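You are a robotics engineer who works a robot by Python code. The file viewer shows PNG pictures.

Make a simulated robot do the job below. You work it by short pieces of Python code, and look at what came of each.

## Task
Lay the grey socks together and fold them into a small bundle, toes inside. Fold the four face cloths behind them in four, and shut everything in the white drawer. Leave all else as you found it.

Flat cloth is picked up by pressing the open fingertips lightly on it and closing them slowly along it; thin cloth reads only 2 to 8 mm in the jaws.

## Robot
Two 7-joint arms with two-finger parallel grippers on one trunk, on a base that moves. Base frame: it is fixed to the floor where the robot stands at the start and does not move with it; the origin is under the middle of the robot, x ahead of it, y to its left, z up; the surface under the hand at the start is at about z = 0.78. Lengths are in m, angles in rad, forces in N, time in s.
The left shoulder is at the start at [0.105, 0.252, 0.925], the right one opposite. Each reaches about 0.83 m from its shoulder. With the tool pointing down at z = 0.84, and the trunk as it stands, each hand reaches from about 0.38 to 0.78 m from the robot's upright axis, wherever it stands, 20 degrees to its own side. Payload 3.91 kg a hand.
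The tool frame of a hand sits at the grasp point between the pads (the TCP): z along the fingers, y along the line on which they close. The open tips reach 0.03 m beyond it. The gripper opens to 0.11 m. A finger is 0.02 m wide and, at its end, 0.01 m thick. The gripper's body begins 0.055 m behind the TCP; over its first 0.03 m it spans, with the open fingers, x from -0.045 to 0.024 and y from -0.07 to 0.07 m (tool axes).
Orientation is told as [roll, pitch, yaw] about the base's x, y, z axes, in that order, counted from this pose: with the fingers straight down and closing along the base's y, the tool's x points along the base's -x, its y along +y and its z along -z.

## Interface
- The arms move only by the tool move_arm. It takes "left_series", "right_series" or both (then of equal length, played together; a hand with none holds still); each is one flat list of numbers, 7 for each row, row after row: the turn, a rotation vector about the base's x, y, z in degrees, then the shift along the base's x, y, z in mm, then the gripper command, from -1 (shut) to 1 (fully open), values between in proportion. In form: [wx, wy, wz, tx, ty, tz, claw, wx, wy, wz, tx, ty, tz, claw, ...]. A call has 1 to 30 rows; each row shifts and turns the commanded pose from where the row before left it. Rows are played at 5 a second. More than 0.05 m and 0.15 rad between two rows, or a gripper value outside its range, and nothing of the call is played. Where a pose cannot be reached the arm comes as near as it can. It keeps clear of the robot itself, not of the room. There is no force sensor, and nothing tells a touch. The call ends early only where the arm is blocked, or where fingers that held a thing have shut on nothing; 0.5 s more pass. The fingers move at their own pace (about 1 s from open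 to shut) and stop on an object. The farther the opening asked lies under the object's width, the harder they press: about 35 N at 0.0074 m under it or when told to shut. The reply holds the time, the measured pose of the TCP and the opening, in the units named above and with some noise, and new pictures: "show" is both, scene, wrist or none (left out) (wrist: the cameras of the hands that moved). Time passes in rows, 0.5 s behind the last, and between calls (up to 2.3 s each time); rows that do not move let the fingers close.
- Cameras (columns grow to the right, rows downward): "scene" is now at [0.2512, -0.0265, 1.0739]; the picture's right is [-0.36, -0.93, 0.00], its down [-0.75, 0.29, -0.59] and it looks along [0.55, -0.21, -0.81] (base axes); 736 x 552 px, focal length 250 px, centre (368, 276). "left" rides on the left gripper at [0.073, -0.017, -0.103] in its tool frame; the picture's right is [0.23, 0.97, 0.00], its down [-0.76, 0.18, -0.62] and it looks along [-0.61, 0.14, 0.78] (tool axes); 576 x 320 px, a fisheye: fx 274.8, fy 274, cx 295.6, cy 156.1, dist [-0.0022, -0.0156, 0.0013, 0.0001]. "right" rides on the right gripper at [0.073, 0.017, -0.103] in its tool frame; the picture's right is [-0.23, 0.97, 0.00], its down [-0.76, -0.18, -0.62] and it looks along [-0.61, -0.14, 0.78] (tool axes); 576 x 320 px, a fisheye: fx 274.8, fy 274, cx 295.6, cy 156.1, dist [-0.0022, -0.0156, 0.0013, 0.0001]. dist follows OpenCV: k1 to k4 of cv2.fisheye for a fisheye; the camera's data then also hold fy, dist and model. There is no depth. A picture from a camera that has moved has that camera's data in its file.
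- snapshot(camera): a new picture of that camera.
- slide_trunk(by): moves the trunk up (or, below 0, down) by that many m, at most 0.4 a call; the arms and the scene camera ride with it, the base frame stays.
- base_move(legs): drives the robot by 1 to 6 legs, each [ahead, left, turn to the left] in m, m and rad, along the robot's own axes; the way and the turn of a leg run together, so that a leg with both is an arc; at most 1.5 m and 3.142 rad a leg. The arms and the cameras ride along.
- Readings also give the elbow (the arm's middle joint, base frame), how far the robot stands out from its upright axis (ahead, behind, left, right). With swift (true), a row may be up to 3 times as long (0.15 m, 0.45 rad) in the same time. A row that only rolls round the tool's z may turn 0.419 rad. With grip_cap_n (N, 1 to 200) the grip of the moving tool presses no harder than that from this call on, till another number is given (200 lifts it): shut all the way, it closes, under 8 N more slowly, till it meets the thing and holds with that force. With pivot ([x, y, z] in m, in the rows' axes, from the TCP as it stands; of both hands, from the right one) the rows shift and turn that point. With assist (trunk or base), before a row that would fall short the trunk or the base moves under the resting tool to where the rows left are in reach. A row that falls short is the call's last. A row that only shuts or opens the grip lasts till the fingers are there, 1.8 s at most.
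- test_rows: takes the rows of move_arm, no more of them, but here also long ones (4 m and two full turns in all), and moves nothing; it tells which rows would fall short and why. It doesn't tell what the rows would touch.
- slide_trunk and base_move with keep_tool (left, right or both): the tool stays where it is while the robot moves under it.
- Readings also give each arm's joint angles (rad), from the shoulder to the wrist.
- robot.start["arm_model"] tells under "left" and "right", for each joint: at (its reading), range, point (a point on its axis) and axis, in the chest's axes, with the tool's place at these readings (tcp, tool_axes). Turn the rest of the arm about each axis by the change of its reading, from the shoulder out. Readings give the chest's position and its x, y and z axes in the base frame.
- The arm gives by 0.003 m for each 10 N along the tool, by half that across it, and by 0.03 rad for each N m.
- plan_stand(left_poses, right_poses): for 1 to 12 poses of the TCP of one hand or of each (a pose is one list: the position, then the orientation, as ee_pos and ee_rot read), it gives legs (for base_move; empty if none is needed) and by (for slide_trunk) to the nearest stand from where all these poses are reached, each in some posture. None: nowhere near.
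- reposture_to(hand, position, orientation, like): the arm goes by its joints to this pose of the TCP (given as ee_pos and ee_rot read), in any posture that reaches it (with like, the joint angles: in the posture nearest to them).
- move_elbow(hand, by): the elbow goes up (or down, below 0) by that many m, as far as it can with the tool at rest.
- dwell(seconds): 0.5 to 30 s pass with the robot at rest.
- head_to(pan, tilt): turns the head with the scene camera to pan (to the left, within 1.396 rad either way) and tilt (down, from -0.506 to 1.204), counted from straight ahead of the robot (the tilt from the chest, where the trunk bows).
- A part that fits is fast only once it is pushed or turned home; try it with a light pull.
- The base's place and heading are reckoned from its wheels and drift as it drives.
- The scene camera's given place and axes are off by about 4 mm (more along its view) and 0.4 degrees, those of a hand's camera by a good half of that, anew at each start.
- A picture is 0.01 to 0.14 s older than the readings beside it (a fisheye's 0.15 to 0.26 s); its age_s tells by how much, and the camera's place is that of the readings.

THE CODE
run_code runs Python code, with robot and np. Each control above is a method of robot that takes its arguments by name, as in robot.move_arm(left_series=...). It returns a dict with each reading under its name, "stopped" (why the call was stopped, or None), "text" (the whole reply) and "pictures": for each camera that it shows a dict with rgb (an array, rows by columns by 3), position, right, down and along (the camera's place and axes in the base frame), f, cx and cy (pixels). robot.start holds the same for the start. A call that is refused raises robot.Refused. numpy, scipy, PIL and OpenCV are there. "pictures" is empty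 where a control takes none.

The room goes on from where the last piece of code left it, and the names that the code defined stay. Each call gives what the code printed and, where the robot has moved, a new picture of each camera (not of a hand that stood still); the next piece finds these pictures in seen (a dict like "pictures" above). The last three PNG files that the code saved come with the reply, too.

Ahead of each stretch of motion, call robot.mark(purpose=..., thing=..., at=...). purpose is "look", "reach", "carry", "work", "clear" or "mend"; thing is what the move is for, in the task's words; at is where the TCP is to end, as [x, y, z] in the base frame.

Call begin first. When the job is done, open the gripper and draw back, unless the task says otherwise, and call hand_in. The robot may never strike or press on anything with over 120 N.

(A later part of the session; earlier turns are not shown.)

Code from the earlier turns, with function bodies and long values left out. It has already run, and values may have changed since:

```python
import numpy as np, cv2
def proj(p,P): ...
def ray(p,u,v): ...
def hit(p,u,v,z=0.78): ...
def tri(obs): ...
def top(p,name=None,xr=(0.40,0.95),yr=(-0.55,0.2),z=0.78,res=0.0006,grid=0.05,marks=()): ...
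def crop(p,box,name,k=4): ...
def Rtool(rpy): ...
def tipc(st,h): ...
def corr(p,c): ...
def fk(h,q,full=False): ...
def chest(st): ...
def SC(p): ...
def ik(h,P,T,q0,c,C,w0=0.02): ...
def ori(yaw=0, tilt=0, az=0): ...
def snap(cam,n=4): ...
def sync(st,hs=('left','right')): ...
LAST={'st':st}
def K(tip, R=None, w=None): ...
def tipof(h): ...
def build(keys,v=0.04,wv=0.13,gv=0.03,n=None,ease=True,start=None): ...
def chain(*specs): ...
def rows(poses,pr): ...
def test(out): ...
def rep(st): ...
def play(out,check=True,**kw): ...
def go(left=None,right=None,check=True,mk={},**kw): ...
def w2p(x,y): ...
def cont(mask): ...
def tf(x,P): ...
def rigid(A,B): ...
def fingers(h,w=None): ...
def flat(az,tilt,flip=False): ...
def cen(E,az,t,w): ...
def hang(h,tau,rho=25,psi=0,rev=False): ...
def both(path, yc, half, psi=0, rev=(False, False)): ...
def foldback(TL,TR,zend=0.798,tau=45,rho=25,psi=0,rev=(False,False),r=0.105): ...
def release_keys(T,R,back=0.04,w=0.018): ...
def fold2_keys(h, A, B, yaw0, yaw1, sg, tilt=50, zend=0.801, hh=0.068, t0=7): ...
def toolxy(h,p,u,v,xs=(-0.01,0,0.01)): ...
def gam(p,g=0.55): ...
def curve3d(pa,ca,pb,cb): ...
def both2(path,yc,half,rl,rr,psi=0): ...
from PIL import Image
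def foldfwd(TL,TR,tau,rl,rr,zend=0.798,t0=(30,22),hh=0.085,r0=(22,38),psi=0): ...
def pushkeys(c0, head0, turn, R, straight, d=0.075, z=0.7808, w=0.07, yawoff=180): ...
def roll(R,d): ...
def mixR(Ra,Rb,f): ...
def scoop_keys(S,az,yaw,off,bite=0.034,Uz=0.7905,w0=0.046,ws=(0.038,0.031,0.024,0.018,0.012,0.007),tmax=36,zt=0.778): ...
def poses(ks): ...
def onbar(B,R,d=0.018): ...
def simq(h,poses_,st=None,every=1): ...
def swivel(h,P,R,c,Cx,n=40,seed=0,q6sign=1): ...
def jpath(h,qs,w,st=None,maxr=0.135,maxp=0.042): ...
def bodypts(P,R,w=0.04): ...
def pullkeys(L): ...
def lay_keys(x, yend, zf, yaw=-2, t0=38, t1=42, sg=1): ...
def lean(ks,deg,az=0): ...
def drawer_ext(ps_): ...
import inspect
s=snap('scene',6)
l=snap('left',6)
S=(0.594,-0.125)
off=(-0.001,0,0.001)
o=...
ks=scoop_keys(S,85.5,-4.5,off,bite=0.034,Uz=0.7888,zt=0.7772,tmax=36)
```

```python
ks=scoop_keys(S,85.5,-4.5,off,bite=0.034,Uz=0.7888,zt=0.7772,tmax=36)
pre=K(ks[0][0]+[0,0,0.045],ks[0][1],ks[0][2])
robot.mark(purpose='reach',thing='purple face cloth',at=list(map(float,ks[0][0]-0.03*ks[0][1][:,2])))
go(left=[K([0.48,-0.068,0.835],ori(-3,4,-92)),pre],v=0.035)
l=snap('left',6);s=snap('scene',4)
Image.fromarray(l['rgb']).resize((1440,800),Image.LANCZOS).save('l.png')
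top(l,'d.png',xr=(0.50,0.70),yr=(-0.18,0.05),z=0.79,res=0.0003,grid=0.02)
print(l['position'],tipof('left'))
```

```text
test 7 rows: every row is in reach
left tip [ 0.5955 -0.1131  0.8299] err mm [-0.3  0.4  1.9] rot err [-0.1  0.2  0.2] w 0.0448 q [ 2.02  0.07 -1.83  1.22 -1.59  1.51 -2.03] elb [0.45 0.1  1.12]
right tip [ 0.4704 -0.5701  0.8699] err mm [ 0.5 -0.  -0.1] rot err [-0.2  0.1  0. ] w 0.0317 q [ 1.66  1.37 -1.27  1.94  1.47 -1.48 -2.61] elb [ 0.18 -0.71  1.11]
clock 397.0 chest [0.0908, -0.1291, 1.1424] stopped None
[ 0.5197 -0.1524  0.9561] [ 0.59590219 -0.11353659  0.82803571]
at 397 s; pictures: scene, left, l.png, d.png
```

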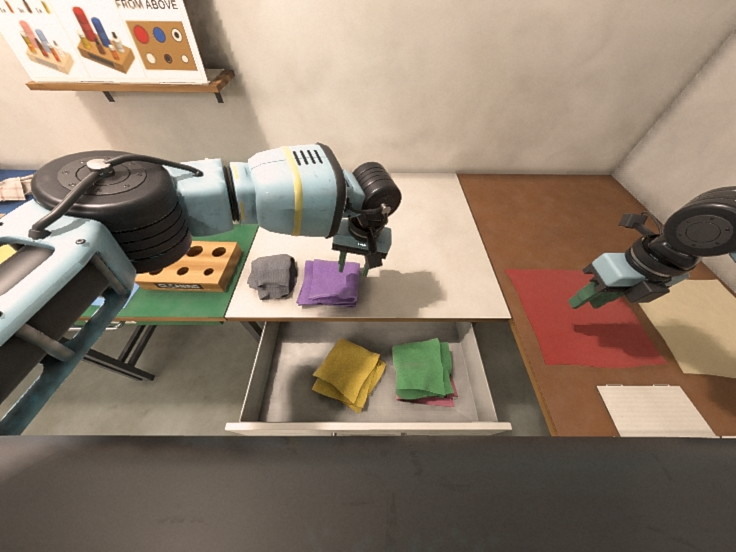

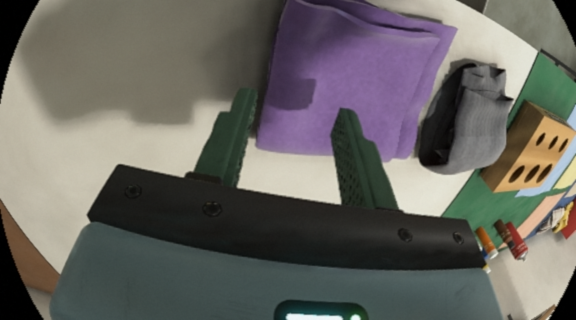

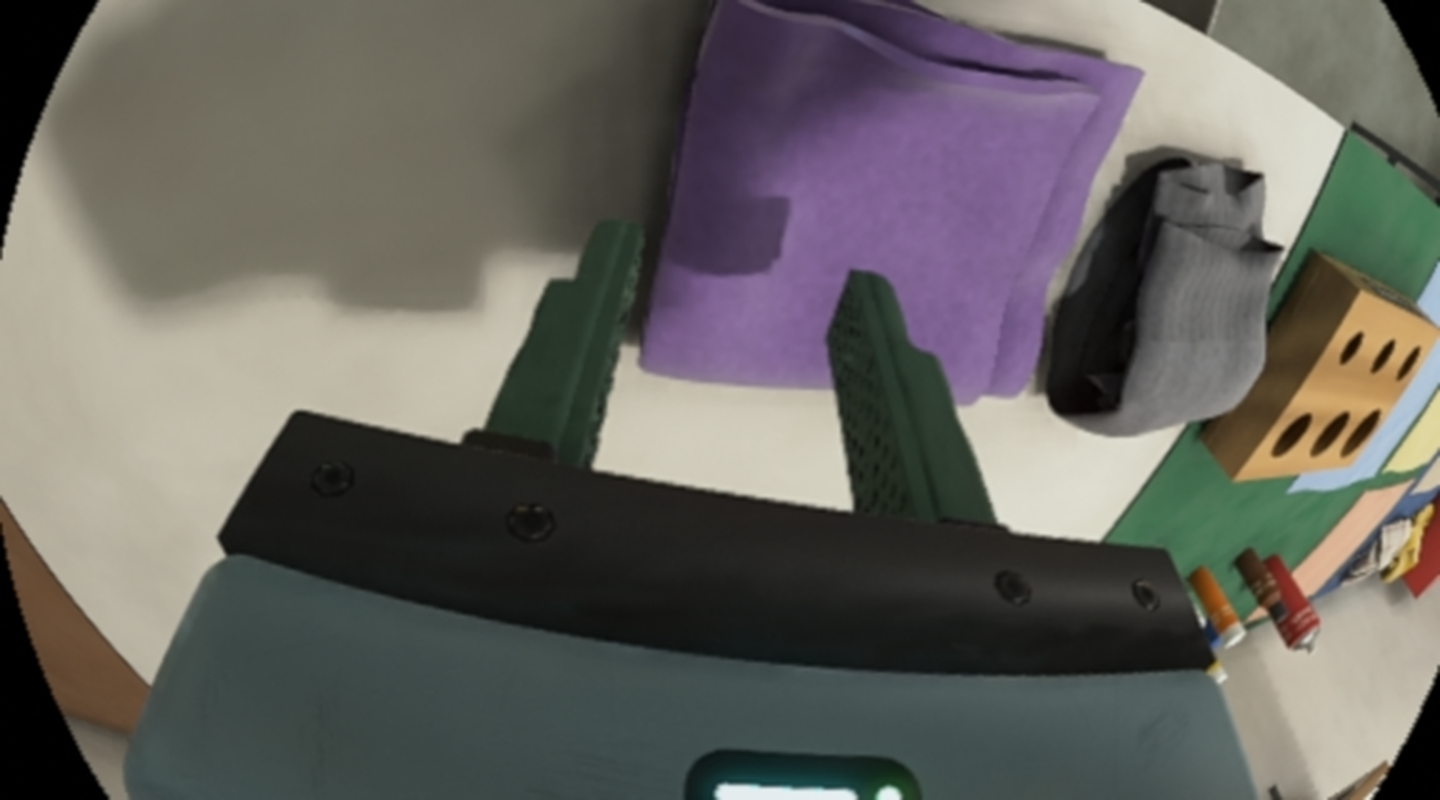

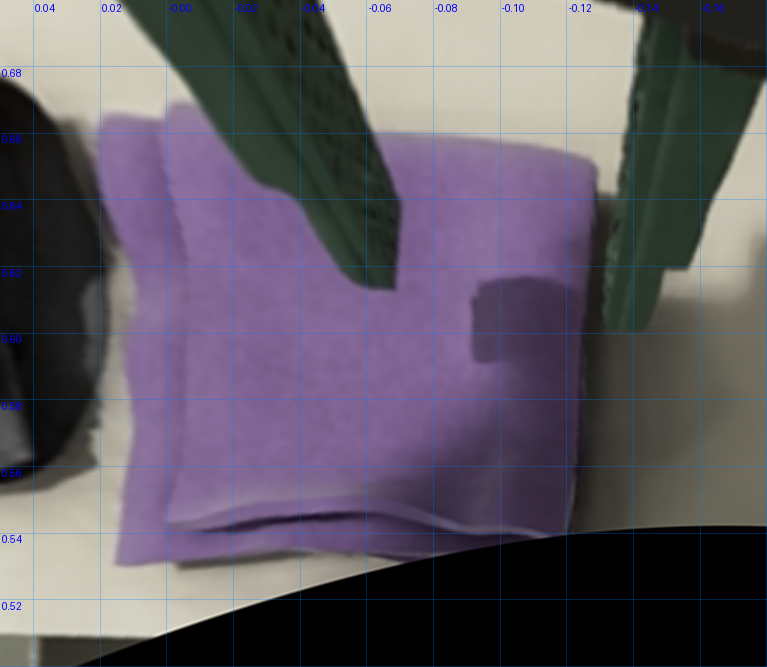

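```python
off=(-0.0005,0.0004,0.0016)
ks=scoop_keys((0.594,-0.1255),86,-4,off,bite=0.034,Uz=0.7888,zt=0.7772,tmax=36)
robot.mark(purpose='reach',thing='purple face cloth',at=list(map(float,ks[-1][0]-0.03*ks[-1][1][:,2])))
o=build({'left':[ks[0]]},v=0.016)
o['left']+=poses(ks[1:])
play(o)
l=snap('left',6);s=snap('scene',4)
Image.fromarray(l['rgb']).resize((1440,800),Image.LANCZOS).save('l.png')
crop(s,(270,220,420,330),'c.png',7)
```

```text
test 11 rows: every row is in reach
left tip [ 0.5965 -0.0952  0.7886] err mm [-0.1 -0.4  3.4] rot err [ 0.1 -0.1  0.1] w 0.0096 q [ 1.92 -0.22 -2.03  0.85 -1.69  1.72 -2.08] elb [0.43 0.01 1.08]
right tip [ 0.4702 -0.5701  0.87  ] err mm [ 0.2 -0.   0. ] rot err [-0.1 -0.   0.1] w 0.0317 q [ 1.66  1.37 -1.27  1.94  1.47 -1.48 -2.61] elb [ 0.18 -0.71  1.11]
clock 399.8 chest [0.0905, -0.1291, 1.1424] stopped None
at 400 s; pictures: scene, left, l.png, c.png
```

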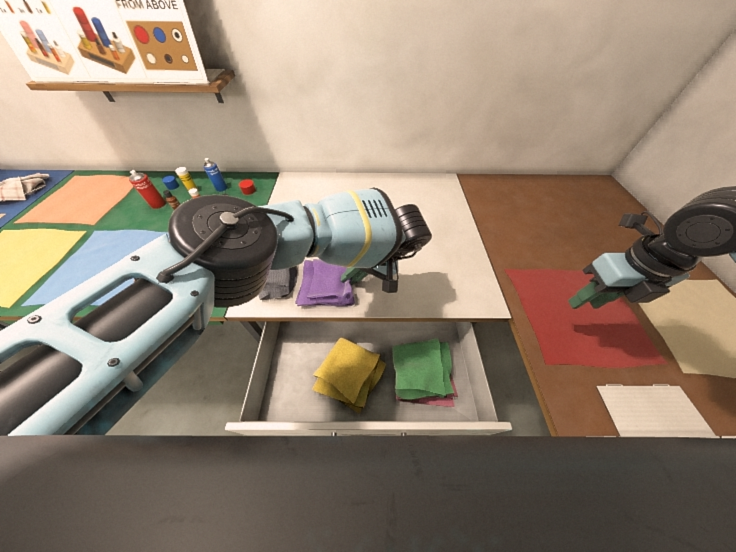

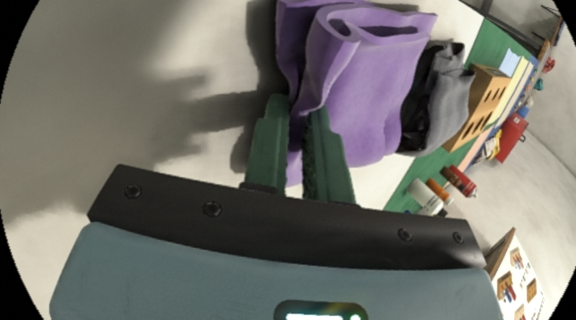

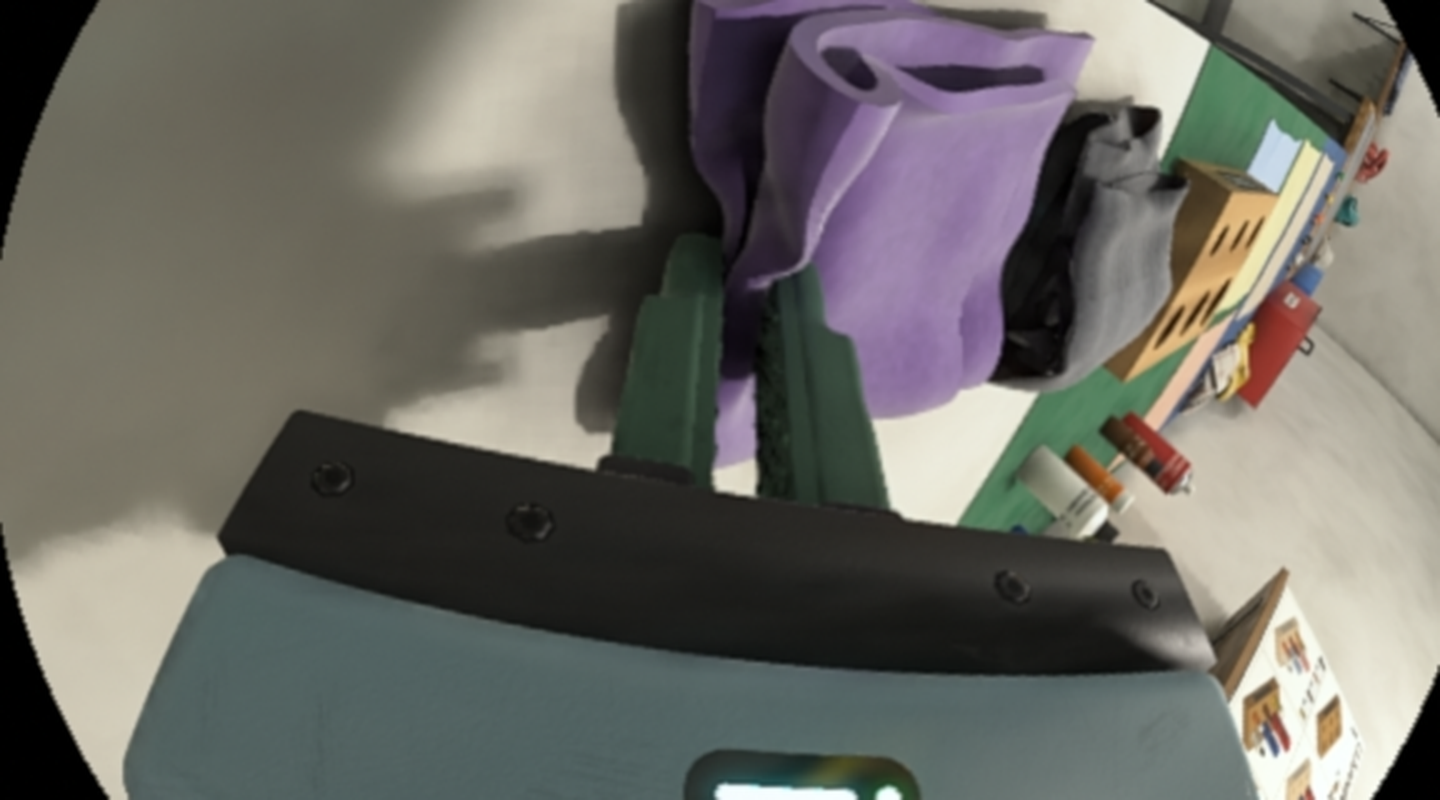

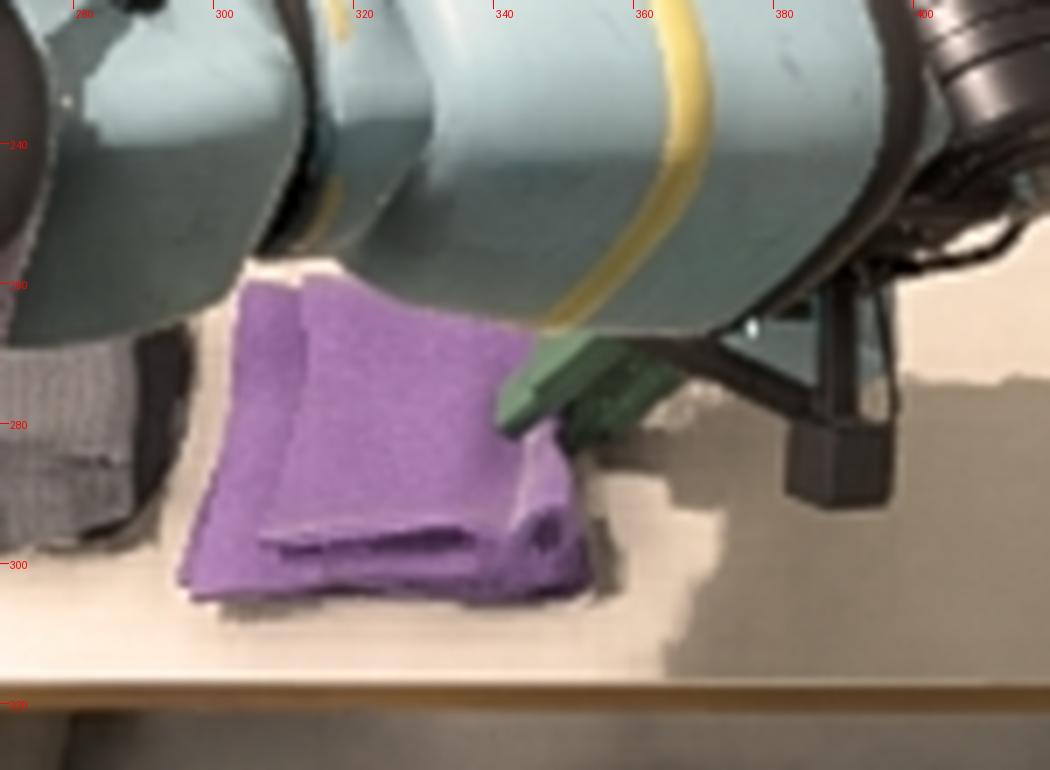

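```python
l=snap('left',10)
l2=dict(l);l2['rgb']=(255*(l['rgb']/255.)**0.6).astype(np.uint8)
crop(l2,(250,40,370,200),'c.png',7)
```

```text
at 400 s; pictures: c.png
```

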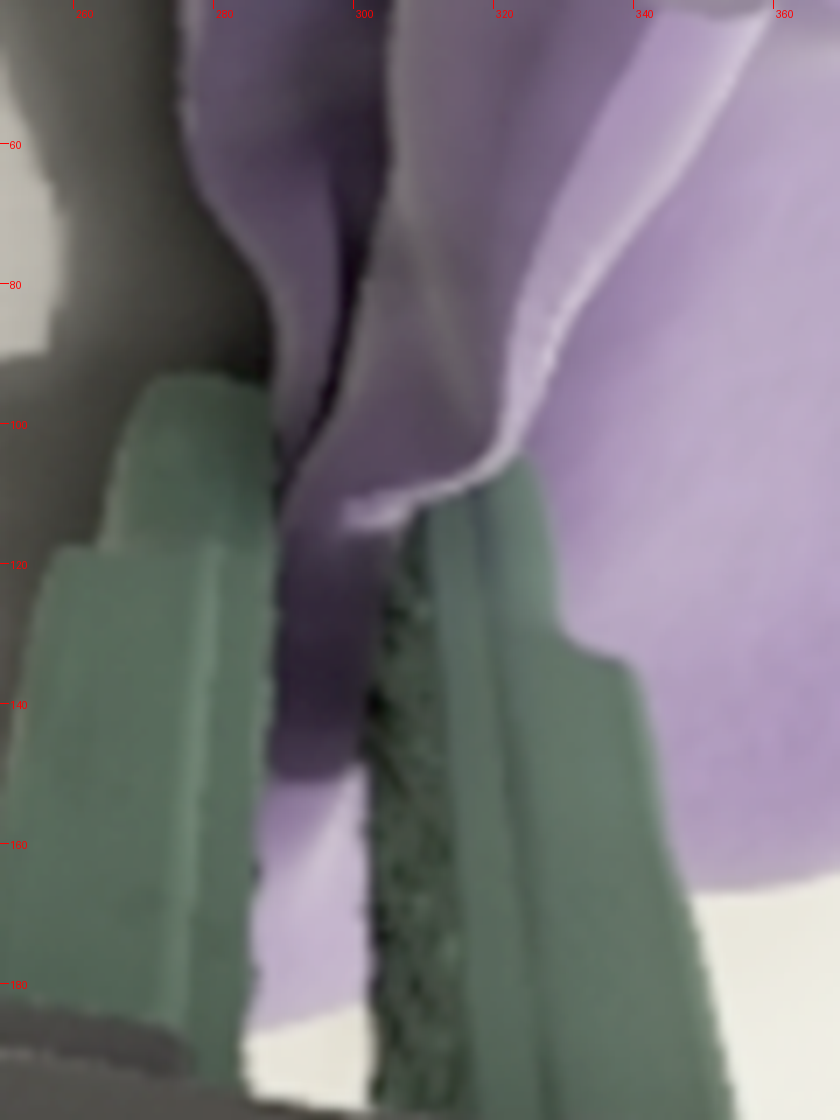

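```python
robot.mark(purpose='carry',thing='purple face cloth',at=[0.414,-0.06,0.73])
go(left=[K([0.5965,-0.093,0.81],ori(-4,33,86)),K([0.596,-0.082,0.855],ori(-4,24,86))],v=0.016)
l=snap('left',6);s=snap('scene',4)
Image.fromarray(l['rgb']).resize((1440,800),Image.LANCZOS).save('l.png')
crop(s,(270,220,420,330),'c.png',7)
```

```text
test 6 rows: every row is in reach
left tip [ 0.5958 -0.0826  0.8572] err mm [-0.1 -0.6  2.2] rot err [ 0.  -0.   0.1] w 0.009 q [ 2.08  0.03 -1.88  1.2  -1.6   1.68 -2.01] elb [0.45 0.09 1.14]
right tip [ 0.4703 -0.5701  0.87  ] err mm [ 0.4 -0.1  0. ] rot err [-0.1  0.1  0.1] w 0.0317 q [ 1.66  1.37 -1.27  1.94  1.47 -1.48 -2.61] elb [ 0.18 -0.71  1.11]
clock 401.5 chest [0.0908, -0.1291, 1.1424] stopped None
at 402 s; pictures: scene, left, l.png, c.png
```

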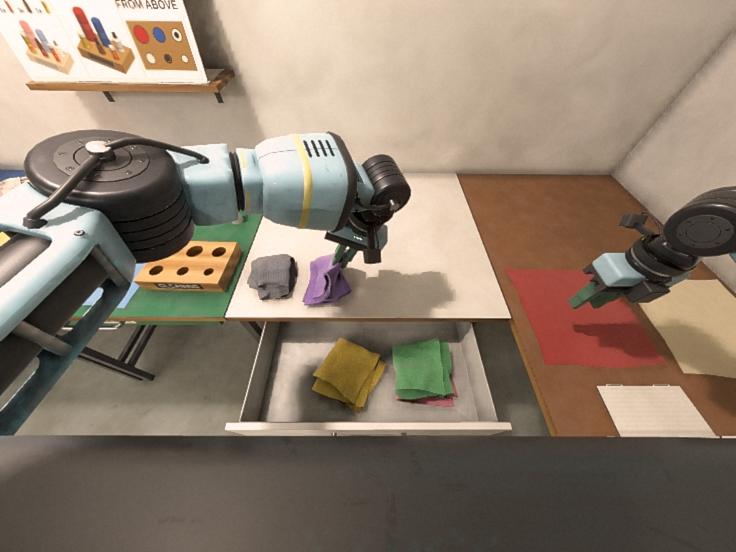

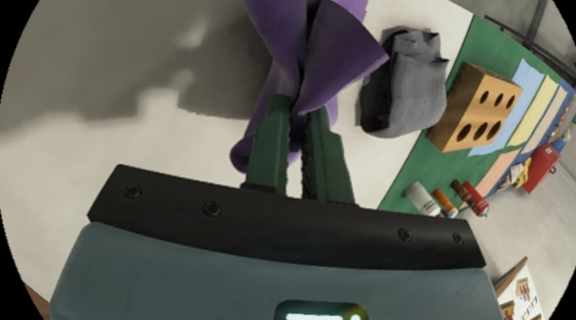

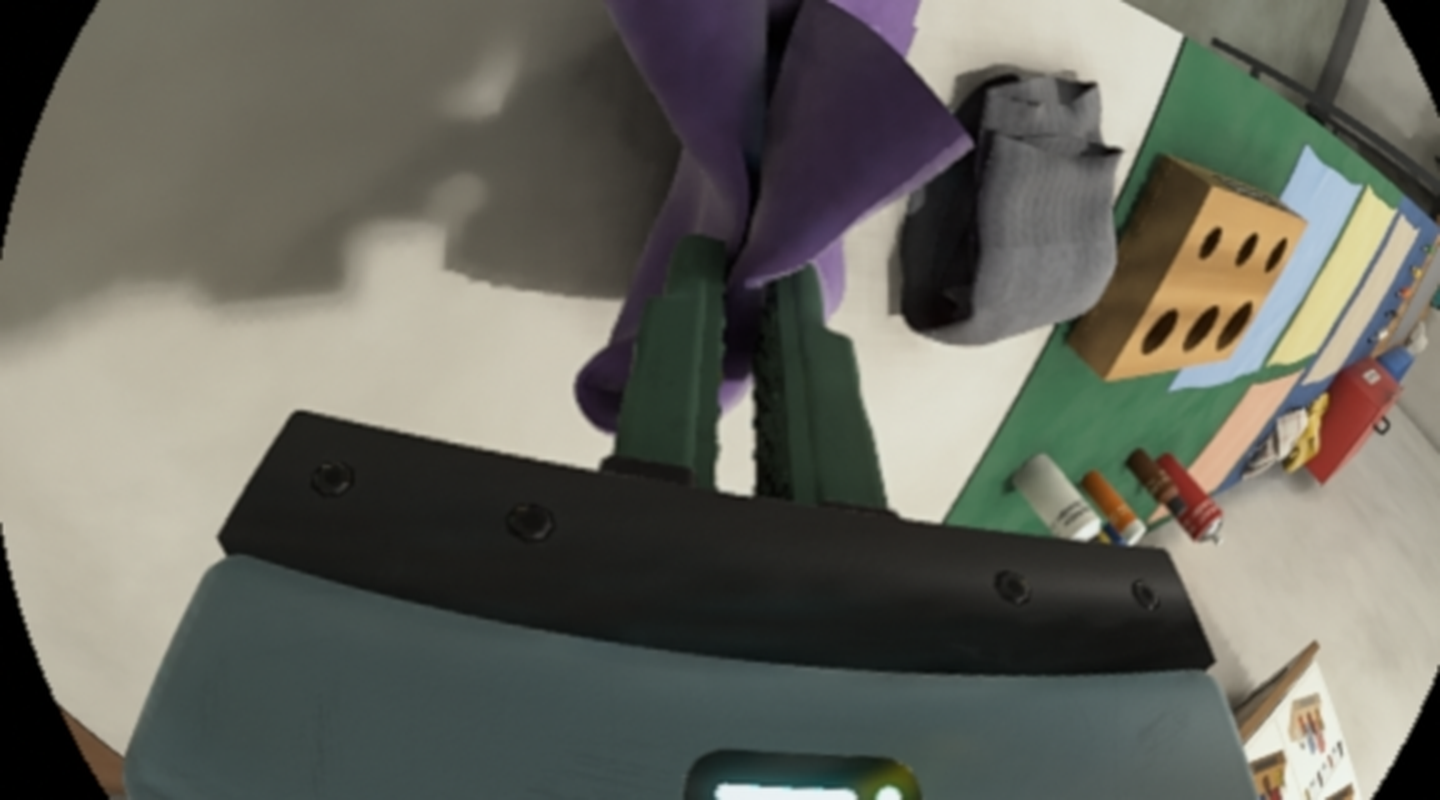

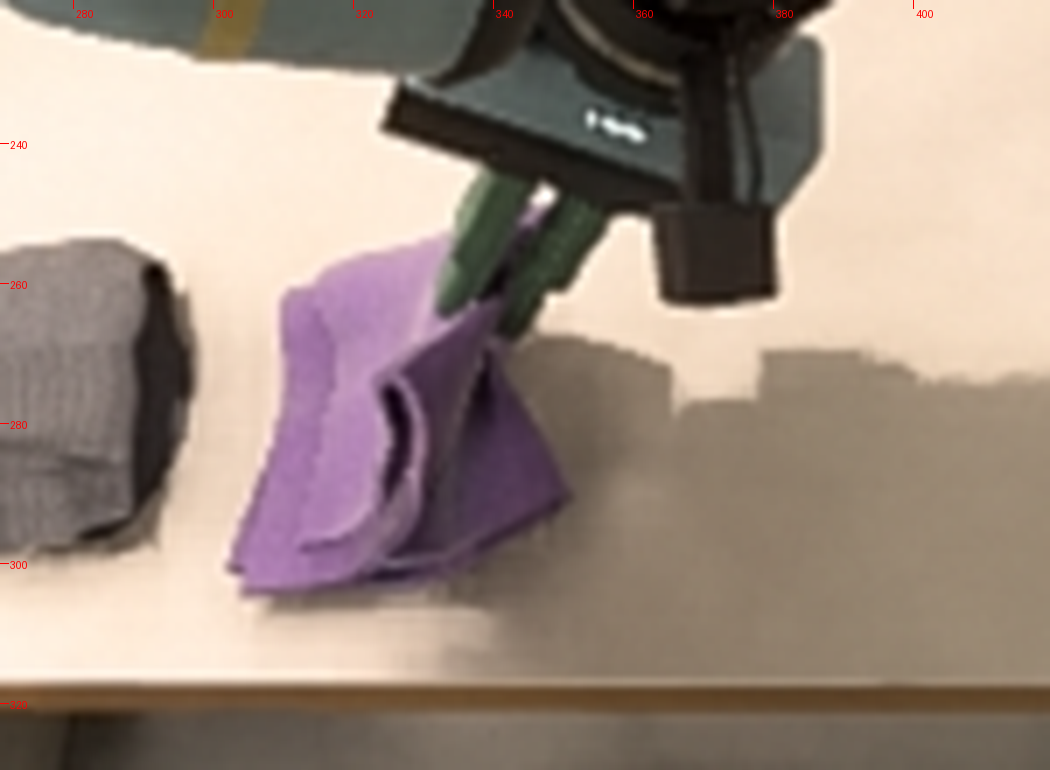

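```python
robot.mark(purpose='carry',thing='purple face cloth',at=[0.414,-0.06,0.73])
go(left=[K([0.592,-0.072,0.905],ori(-4,14,86)),K([0.56,-0.078,0.945],ori(-3,4,86)),K([0.49,-0.105,0.95],ori(-2,6,-92)),K([0.425,-0.135,0.92],ori(-2,20,-92))],v=[0.02,0.024,0.028,0.024])
l=snap('left',6);s=snap('scene',4)
Image.fromarray(l['rgb']).resize((1440,800),Image.LANCZOS).save('l.png')
crop(s,(290,270,440,420),'c.png',7)
```

```text
test 12 rows: every row is in reach
left tip [ 0.4251 -0.1352  0.921 ] err mm [ 0.1 -0.3  1. ] rot err [0.1 0.2 0.3] w 0.008 q [ 2.06  0.51 -1.6   2.14 -1.59  1.19 -1.5 ] elb [0.43 0.25 1.14]
right tip [ 0.4703 -0.5702  0.87  ] err mm [ 0.4 -0.2  0. ] rot err [-0.1  0.1  0.1] w 0.0317 q [ 1.66  1.37 -1.27  1.94  1.47 -1.48 -2.61] elb [ 0.18 -0.71  1.11]
clock 404.4 chest [0.091, -0.1292, 1.1419] stopped None
at 405 s; pictures: scene, left, l.png, c.png
```

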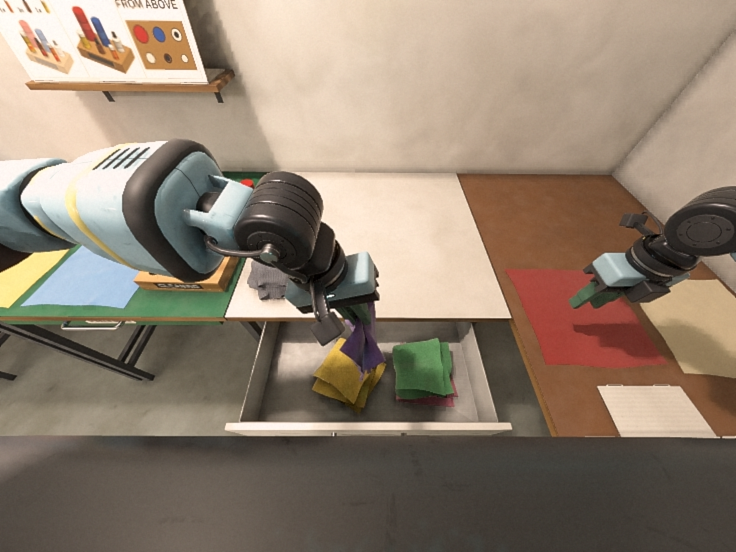

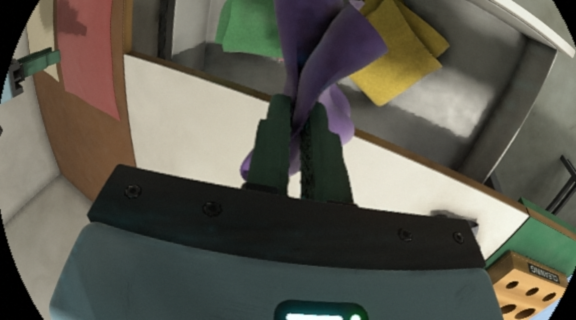

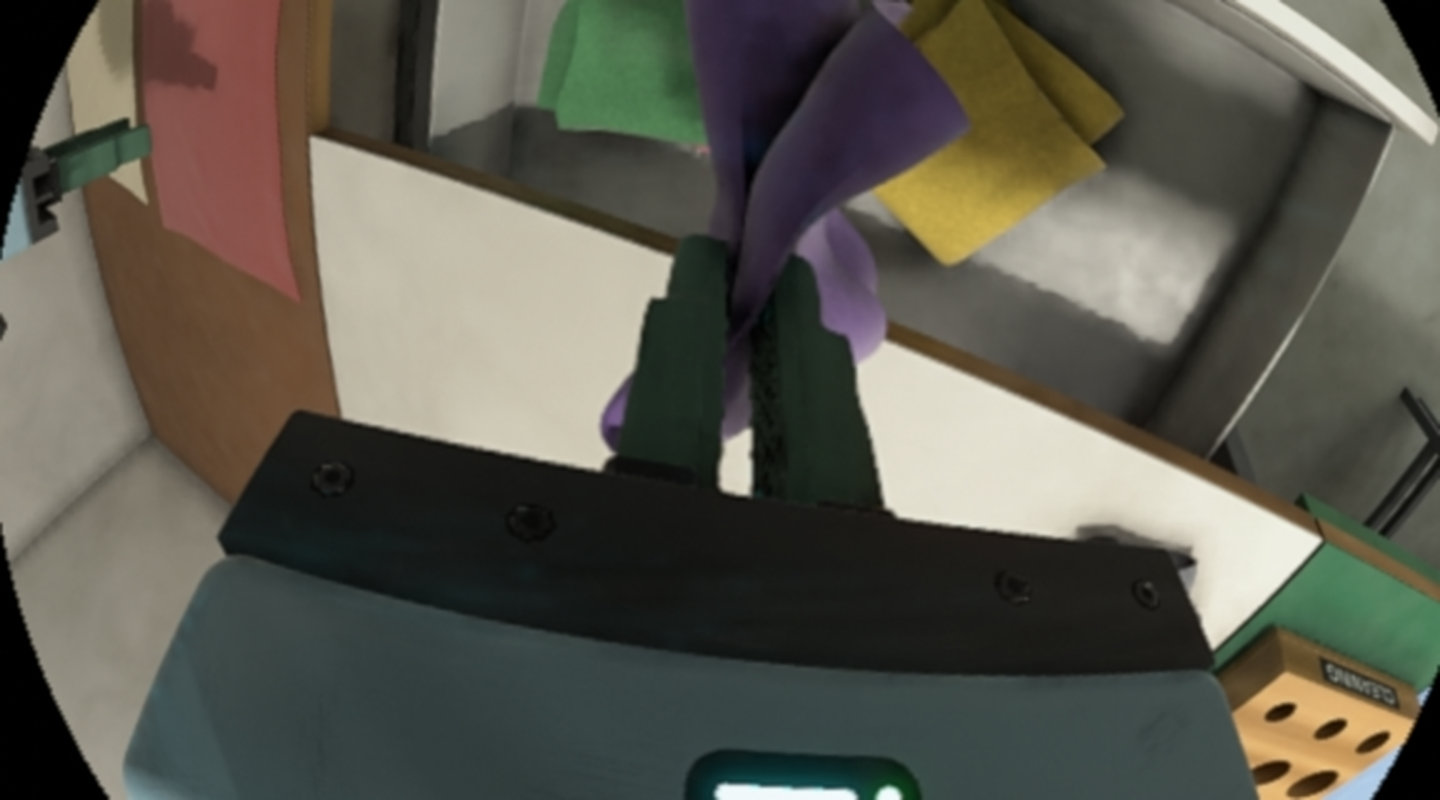

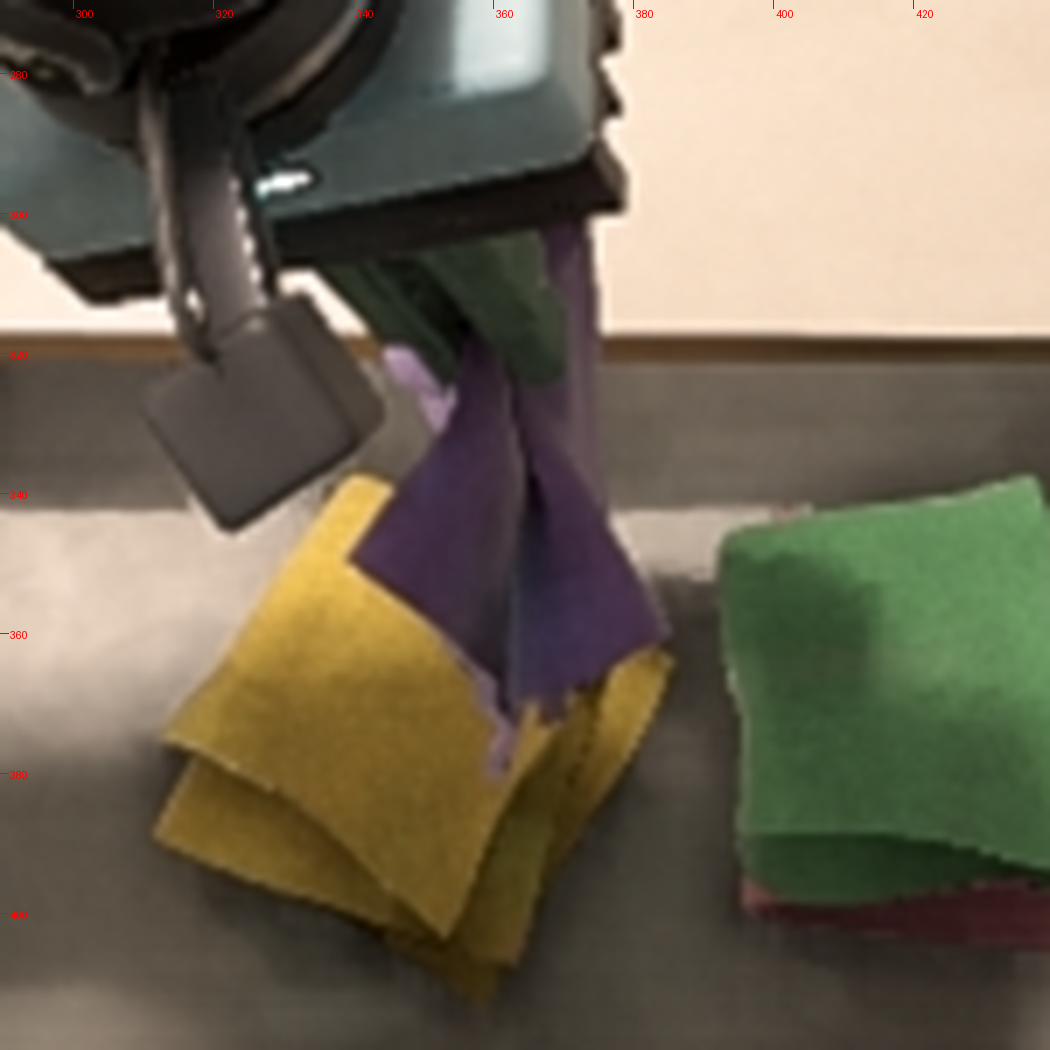

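```python
lk=lay_keys(0.414,-0.052,0.677,-2)
for i,dx in enumerate((-0.002,-0.004,-0.006,-0.008,-0.004,0.006)): lk[i]=K(lk[i][0]+[dx,0,0],lk[i][1])
o=build({'left':lk},v=[0.02,0.018,0.015,0.018,0.018,0.016]);print(drawer_ext(o['left']));print([k[0].round(3) for k in lk])
robot.mark(purpose='carry',thing='purple face cloth',at=list(map(float,lk[-1][0]-0.03*lk[-1][1][:,2])))
go(left=lk[:4],v=[0.02,0.018,0.015,0.018])
l=snap('left',6);s=snap('scene',4)
Image.fromarray(l['rgb']).resize((1440,800),Image.LANCZOS).save('l.png')
crop(s,(280,290,430,430),'c.png',7)
```

```text
(np.float64(0.391), np.float64(0.47), np.float64(-0.086), np.float64(0.081))
[array([ 0.409, -0.16 ,  0.852]), array([ 0.407, -0.16 ,  0.823]), array([ 0.405, -0.142,  0.803]), array([ 0.404, -0.11 ,  0.776]), array([ 0.409, -0.075,  0.737]), array([ 0.42 , -0.052,  0.696])]
test 11 rows: every row is in reach
left tip [ 0.4035 -0.1099  0.7767] err mm [-0.7  0.2  0.7] rot err [-0.1  0.2  0.1] w 0.0077 q [ 1.64  0.78 -1.76  2.15 -1.95  0.65 -1.76] elb [0.36 0.33 1.03]
right tip [ 0.4702 -0.5702  0.8699] err mm [ 0.3 -0.2 -0.1] rot err [-0.1  0.1  0.1] w 0.0317 q [ 1.66  1.37 -1.26  1.94  1.47 -1.48 -2.61] elb [ 0.18 -0.7   1.1 ]
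clock 407.7 chest [0.0909, -0.1289, 1.1407] stopped None
at 408 s; pictures: scene, left, l.png, c.png
```

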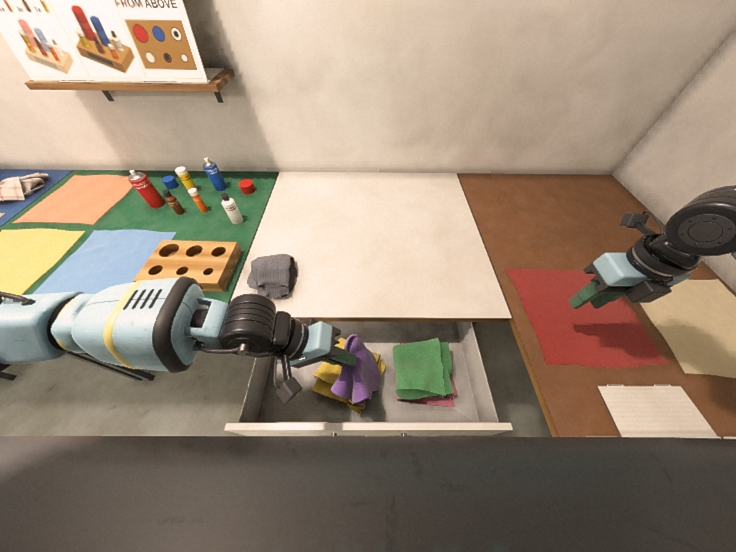

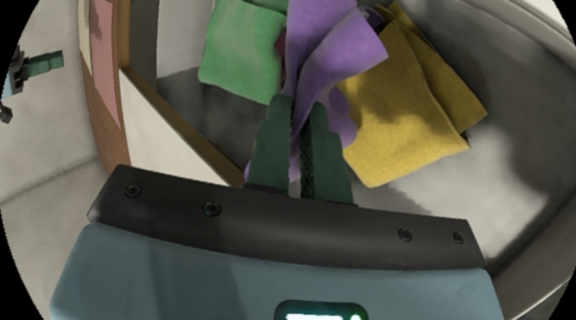

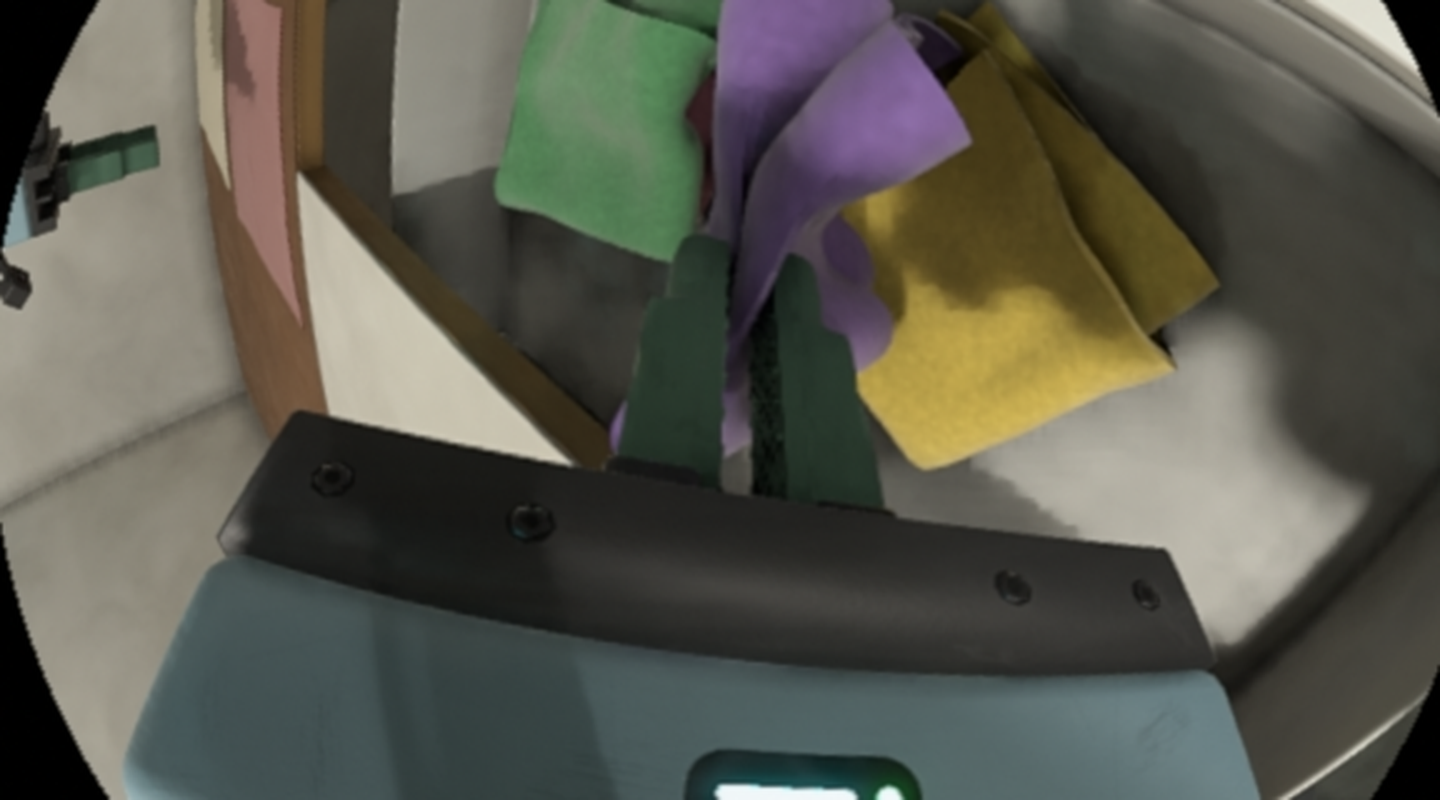

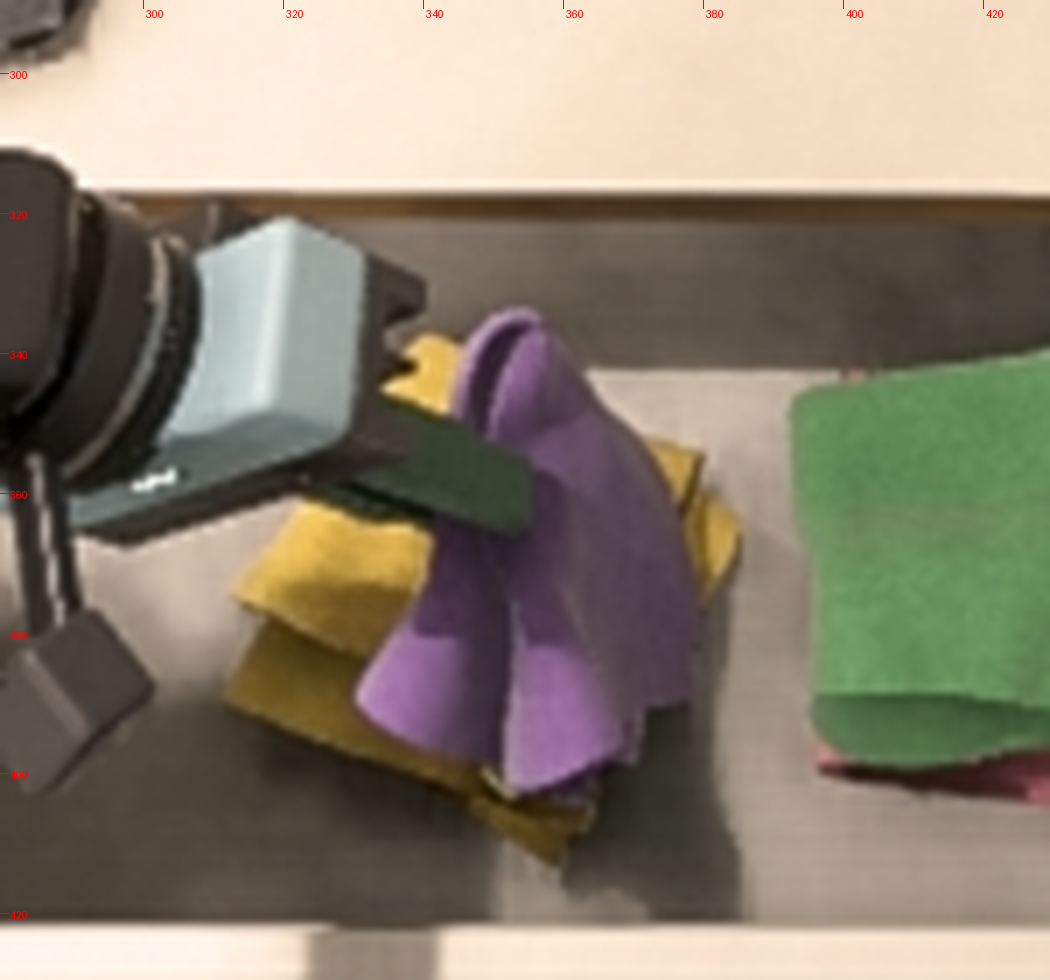

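```python
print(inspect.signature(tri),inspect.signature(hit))
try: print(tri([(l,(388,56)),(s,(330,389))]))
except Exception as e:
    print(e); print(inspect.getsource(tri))
go(left=[K([0.409,-0.078,0.742],lk[4][1])],v=0.016)
l=snap('left',6);s=snap('scene',4)
Image.fromarray(l['rgb']).resize((1440,800),Image.LANCZOS).save('l.png')
crop(s,(280,290,430,430),'c.png',7)
```

```text
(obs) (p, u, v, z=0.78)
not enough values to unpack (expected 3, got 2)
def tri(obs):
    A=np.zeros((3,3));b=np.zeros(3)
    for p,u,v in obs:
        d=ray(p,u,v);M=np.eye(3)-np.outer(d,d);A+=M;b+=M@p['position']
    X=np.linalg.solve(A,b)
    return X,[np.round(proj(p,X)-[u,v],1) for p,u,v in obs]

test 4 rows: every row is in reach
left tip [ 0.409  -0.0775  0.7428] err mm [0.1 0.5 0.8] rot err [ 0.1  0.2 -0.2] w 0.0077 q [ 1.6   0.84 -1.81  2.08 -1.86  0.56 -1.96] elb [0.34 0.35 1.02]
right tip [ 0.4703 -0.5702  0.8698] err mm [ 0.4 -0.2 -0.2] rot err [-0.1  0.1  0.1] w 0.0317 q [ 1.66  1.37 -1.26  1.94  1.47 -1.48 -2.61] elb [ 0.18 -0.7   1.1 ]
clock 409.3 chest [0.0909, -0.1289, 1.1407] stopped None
at 409 s; pictures: scene, left, l.png, c.png
```

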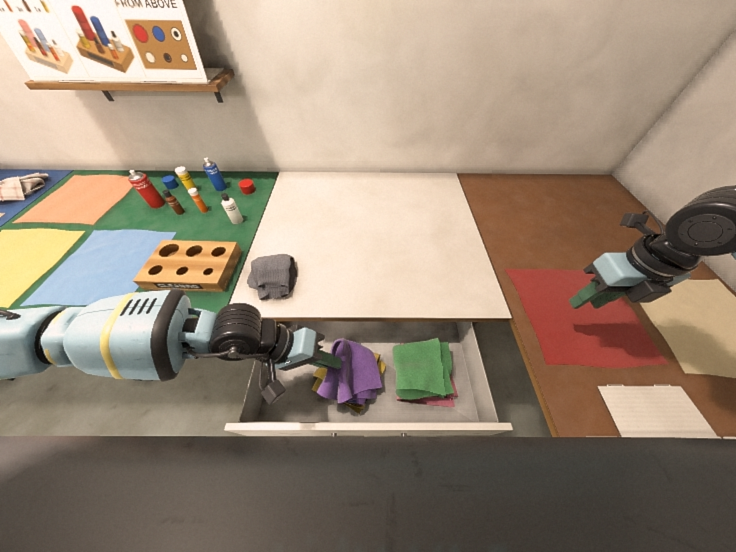

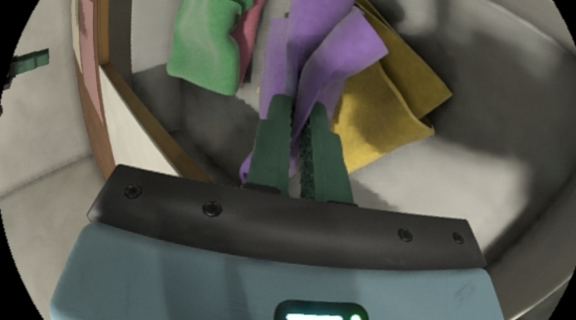

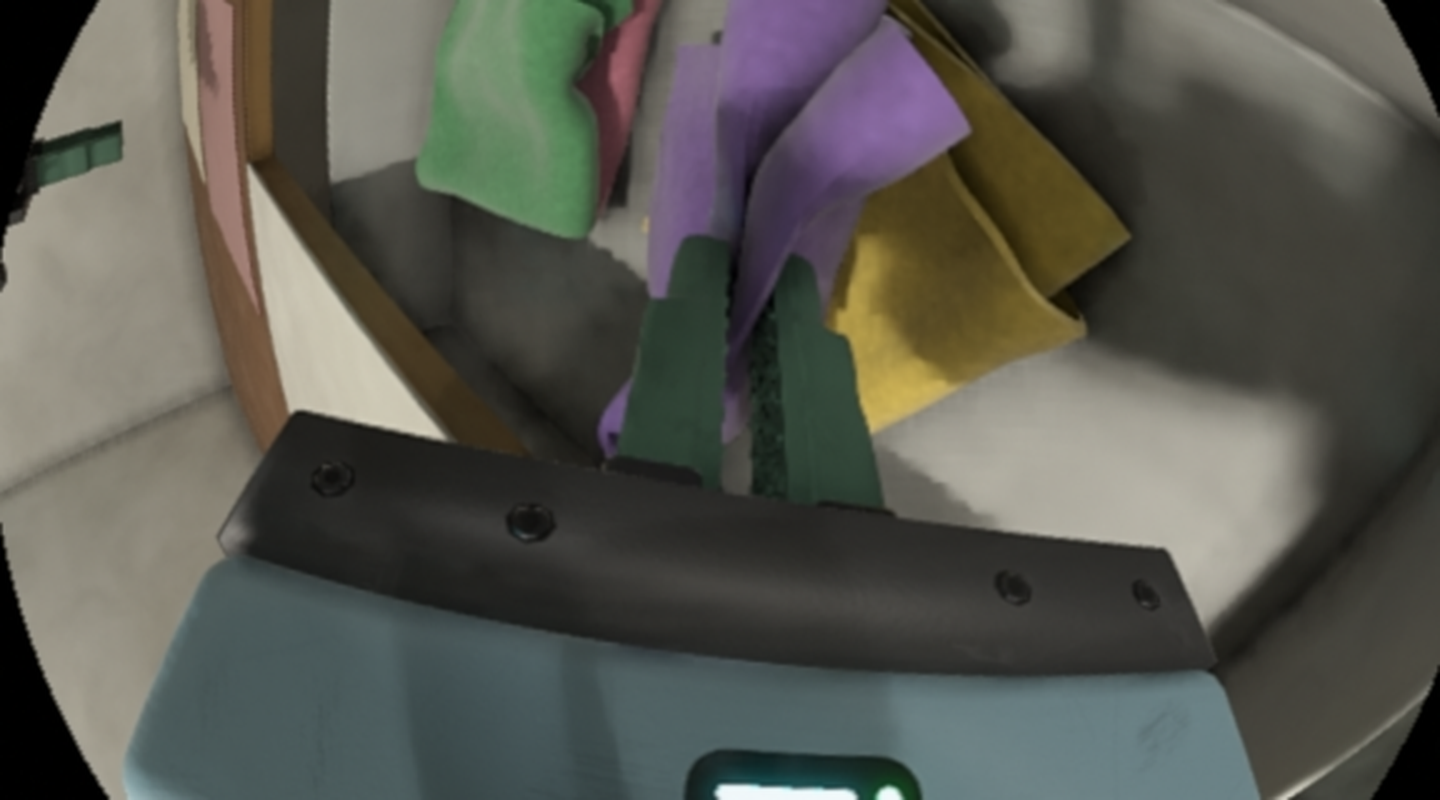

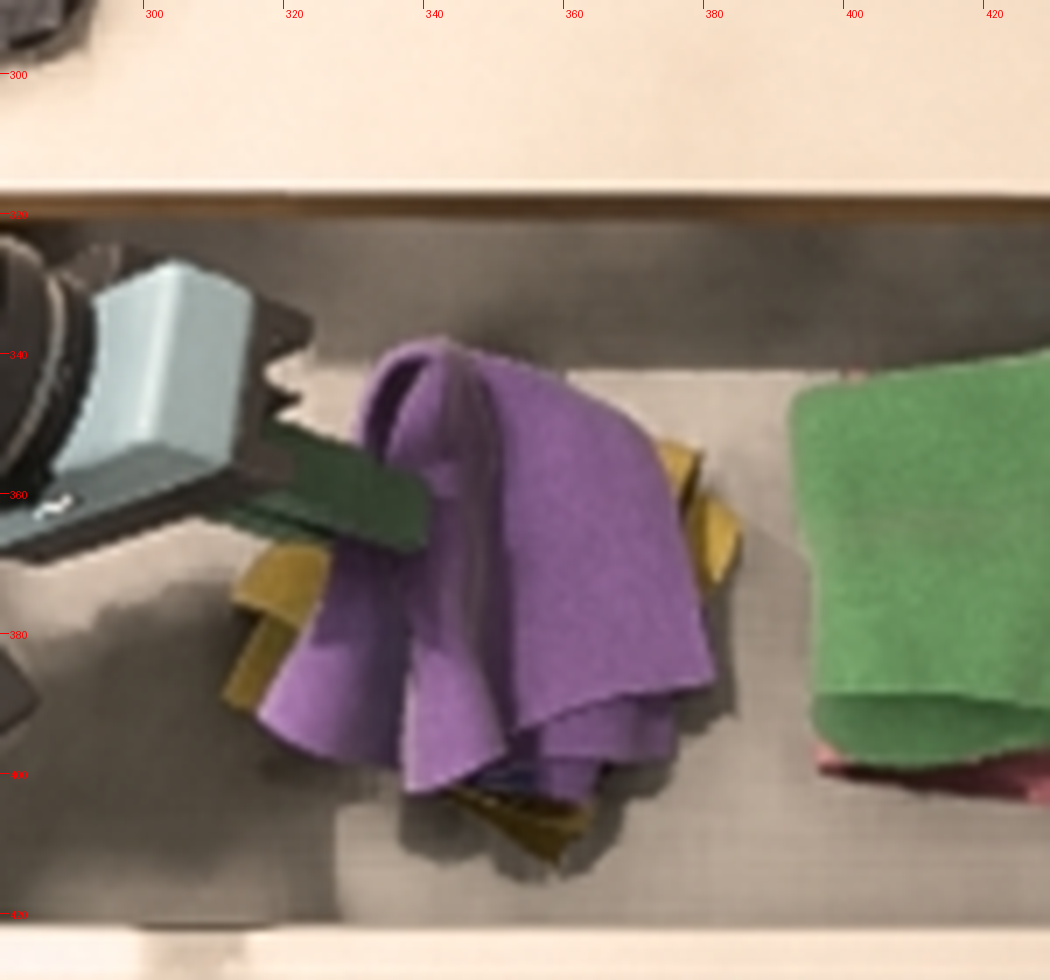

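```python
print(tri([(l,388,52),(s,316,392)]))
kk=[K([0.413,-0.058,0.718],ori(-2,42,-92)),K([0.419,-0.047,0.699],ori(-2,42,-92))]
o=build({'left':kk},v=0.013);print(drawer_ext(o['left']))
robot.mark(purpose='carry',thing='purple face cloth',at=list(map(float,kk[-1][0]-0.03*kk[-1][1][:,2])))
play(o)
l=snap('left',6);s=snap('scene',4)
Image.fromarray(l['rgb']).resize((1440,800),Image.LANCZOS).save('l.png')
crop(s,(280,290,430,430),'c.png',7)
```

```text
(array([ 0.35675033, -0.0390685 ,  0.74227156]), [array([ 2.2, -4.3]), array([ 0.1, -1.1])])
(np.float64(0.389), np.float64(0.469), np.float64(-0.082), np.float64(0.086))
test 6 rows: every row is in reach
left tip [ 0.4188 -0.0472  0.7005] err mm [-0.2 -0.2  1.5] rot err [ 0.   0.1 -0. ] w 0.0077 q [ 1.56  0.87 -1.86  1.95 -1.68  0.45 -2.24] elb [0.33 0.35 1.01]
right tip [ 0.4703 -0.5701  0.8699] err mm [ 0.4 -0.1 -0.1] rot err [-0.1  0.1  0.1] w 0.0317 q [ 1.66  1.37 -1.27  1.94  1.47 -1.48 -2.61] elb [ 0.18 -0.7   1.11]
clock 411.1 chest [0.0908, -0.1292, 1.1424] stopped None
at 411 s; pictures: scene, left, l.png, c.png
```

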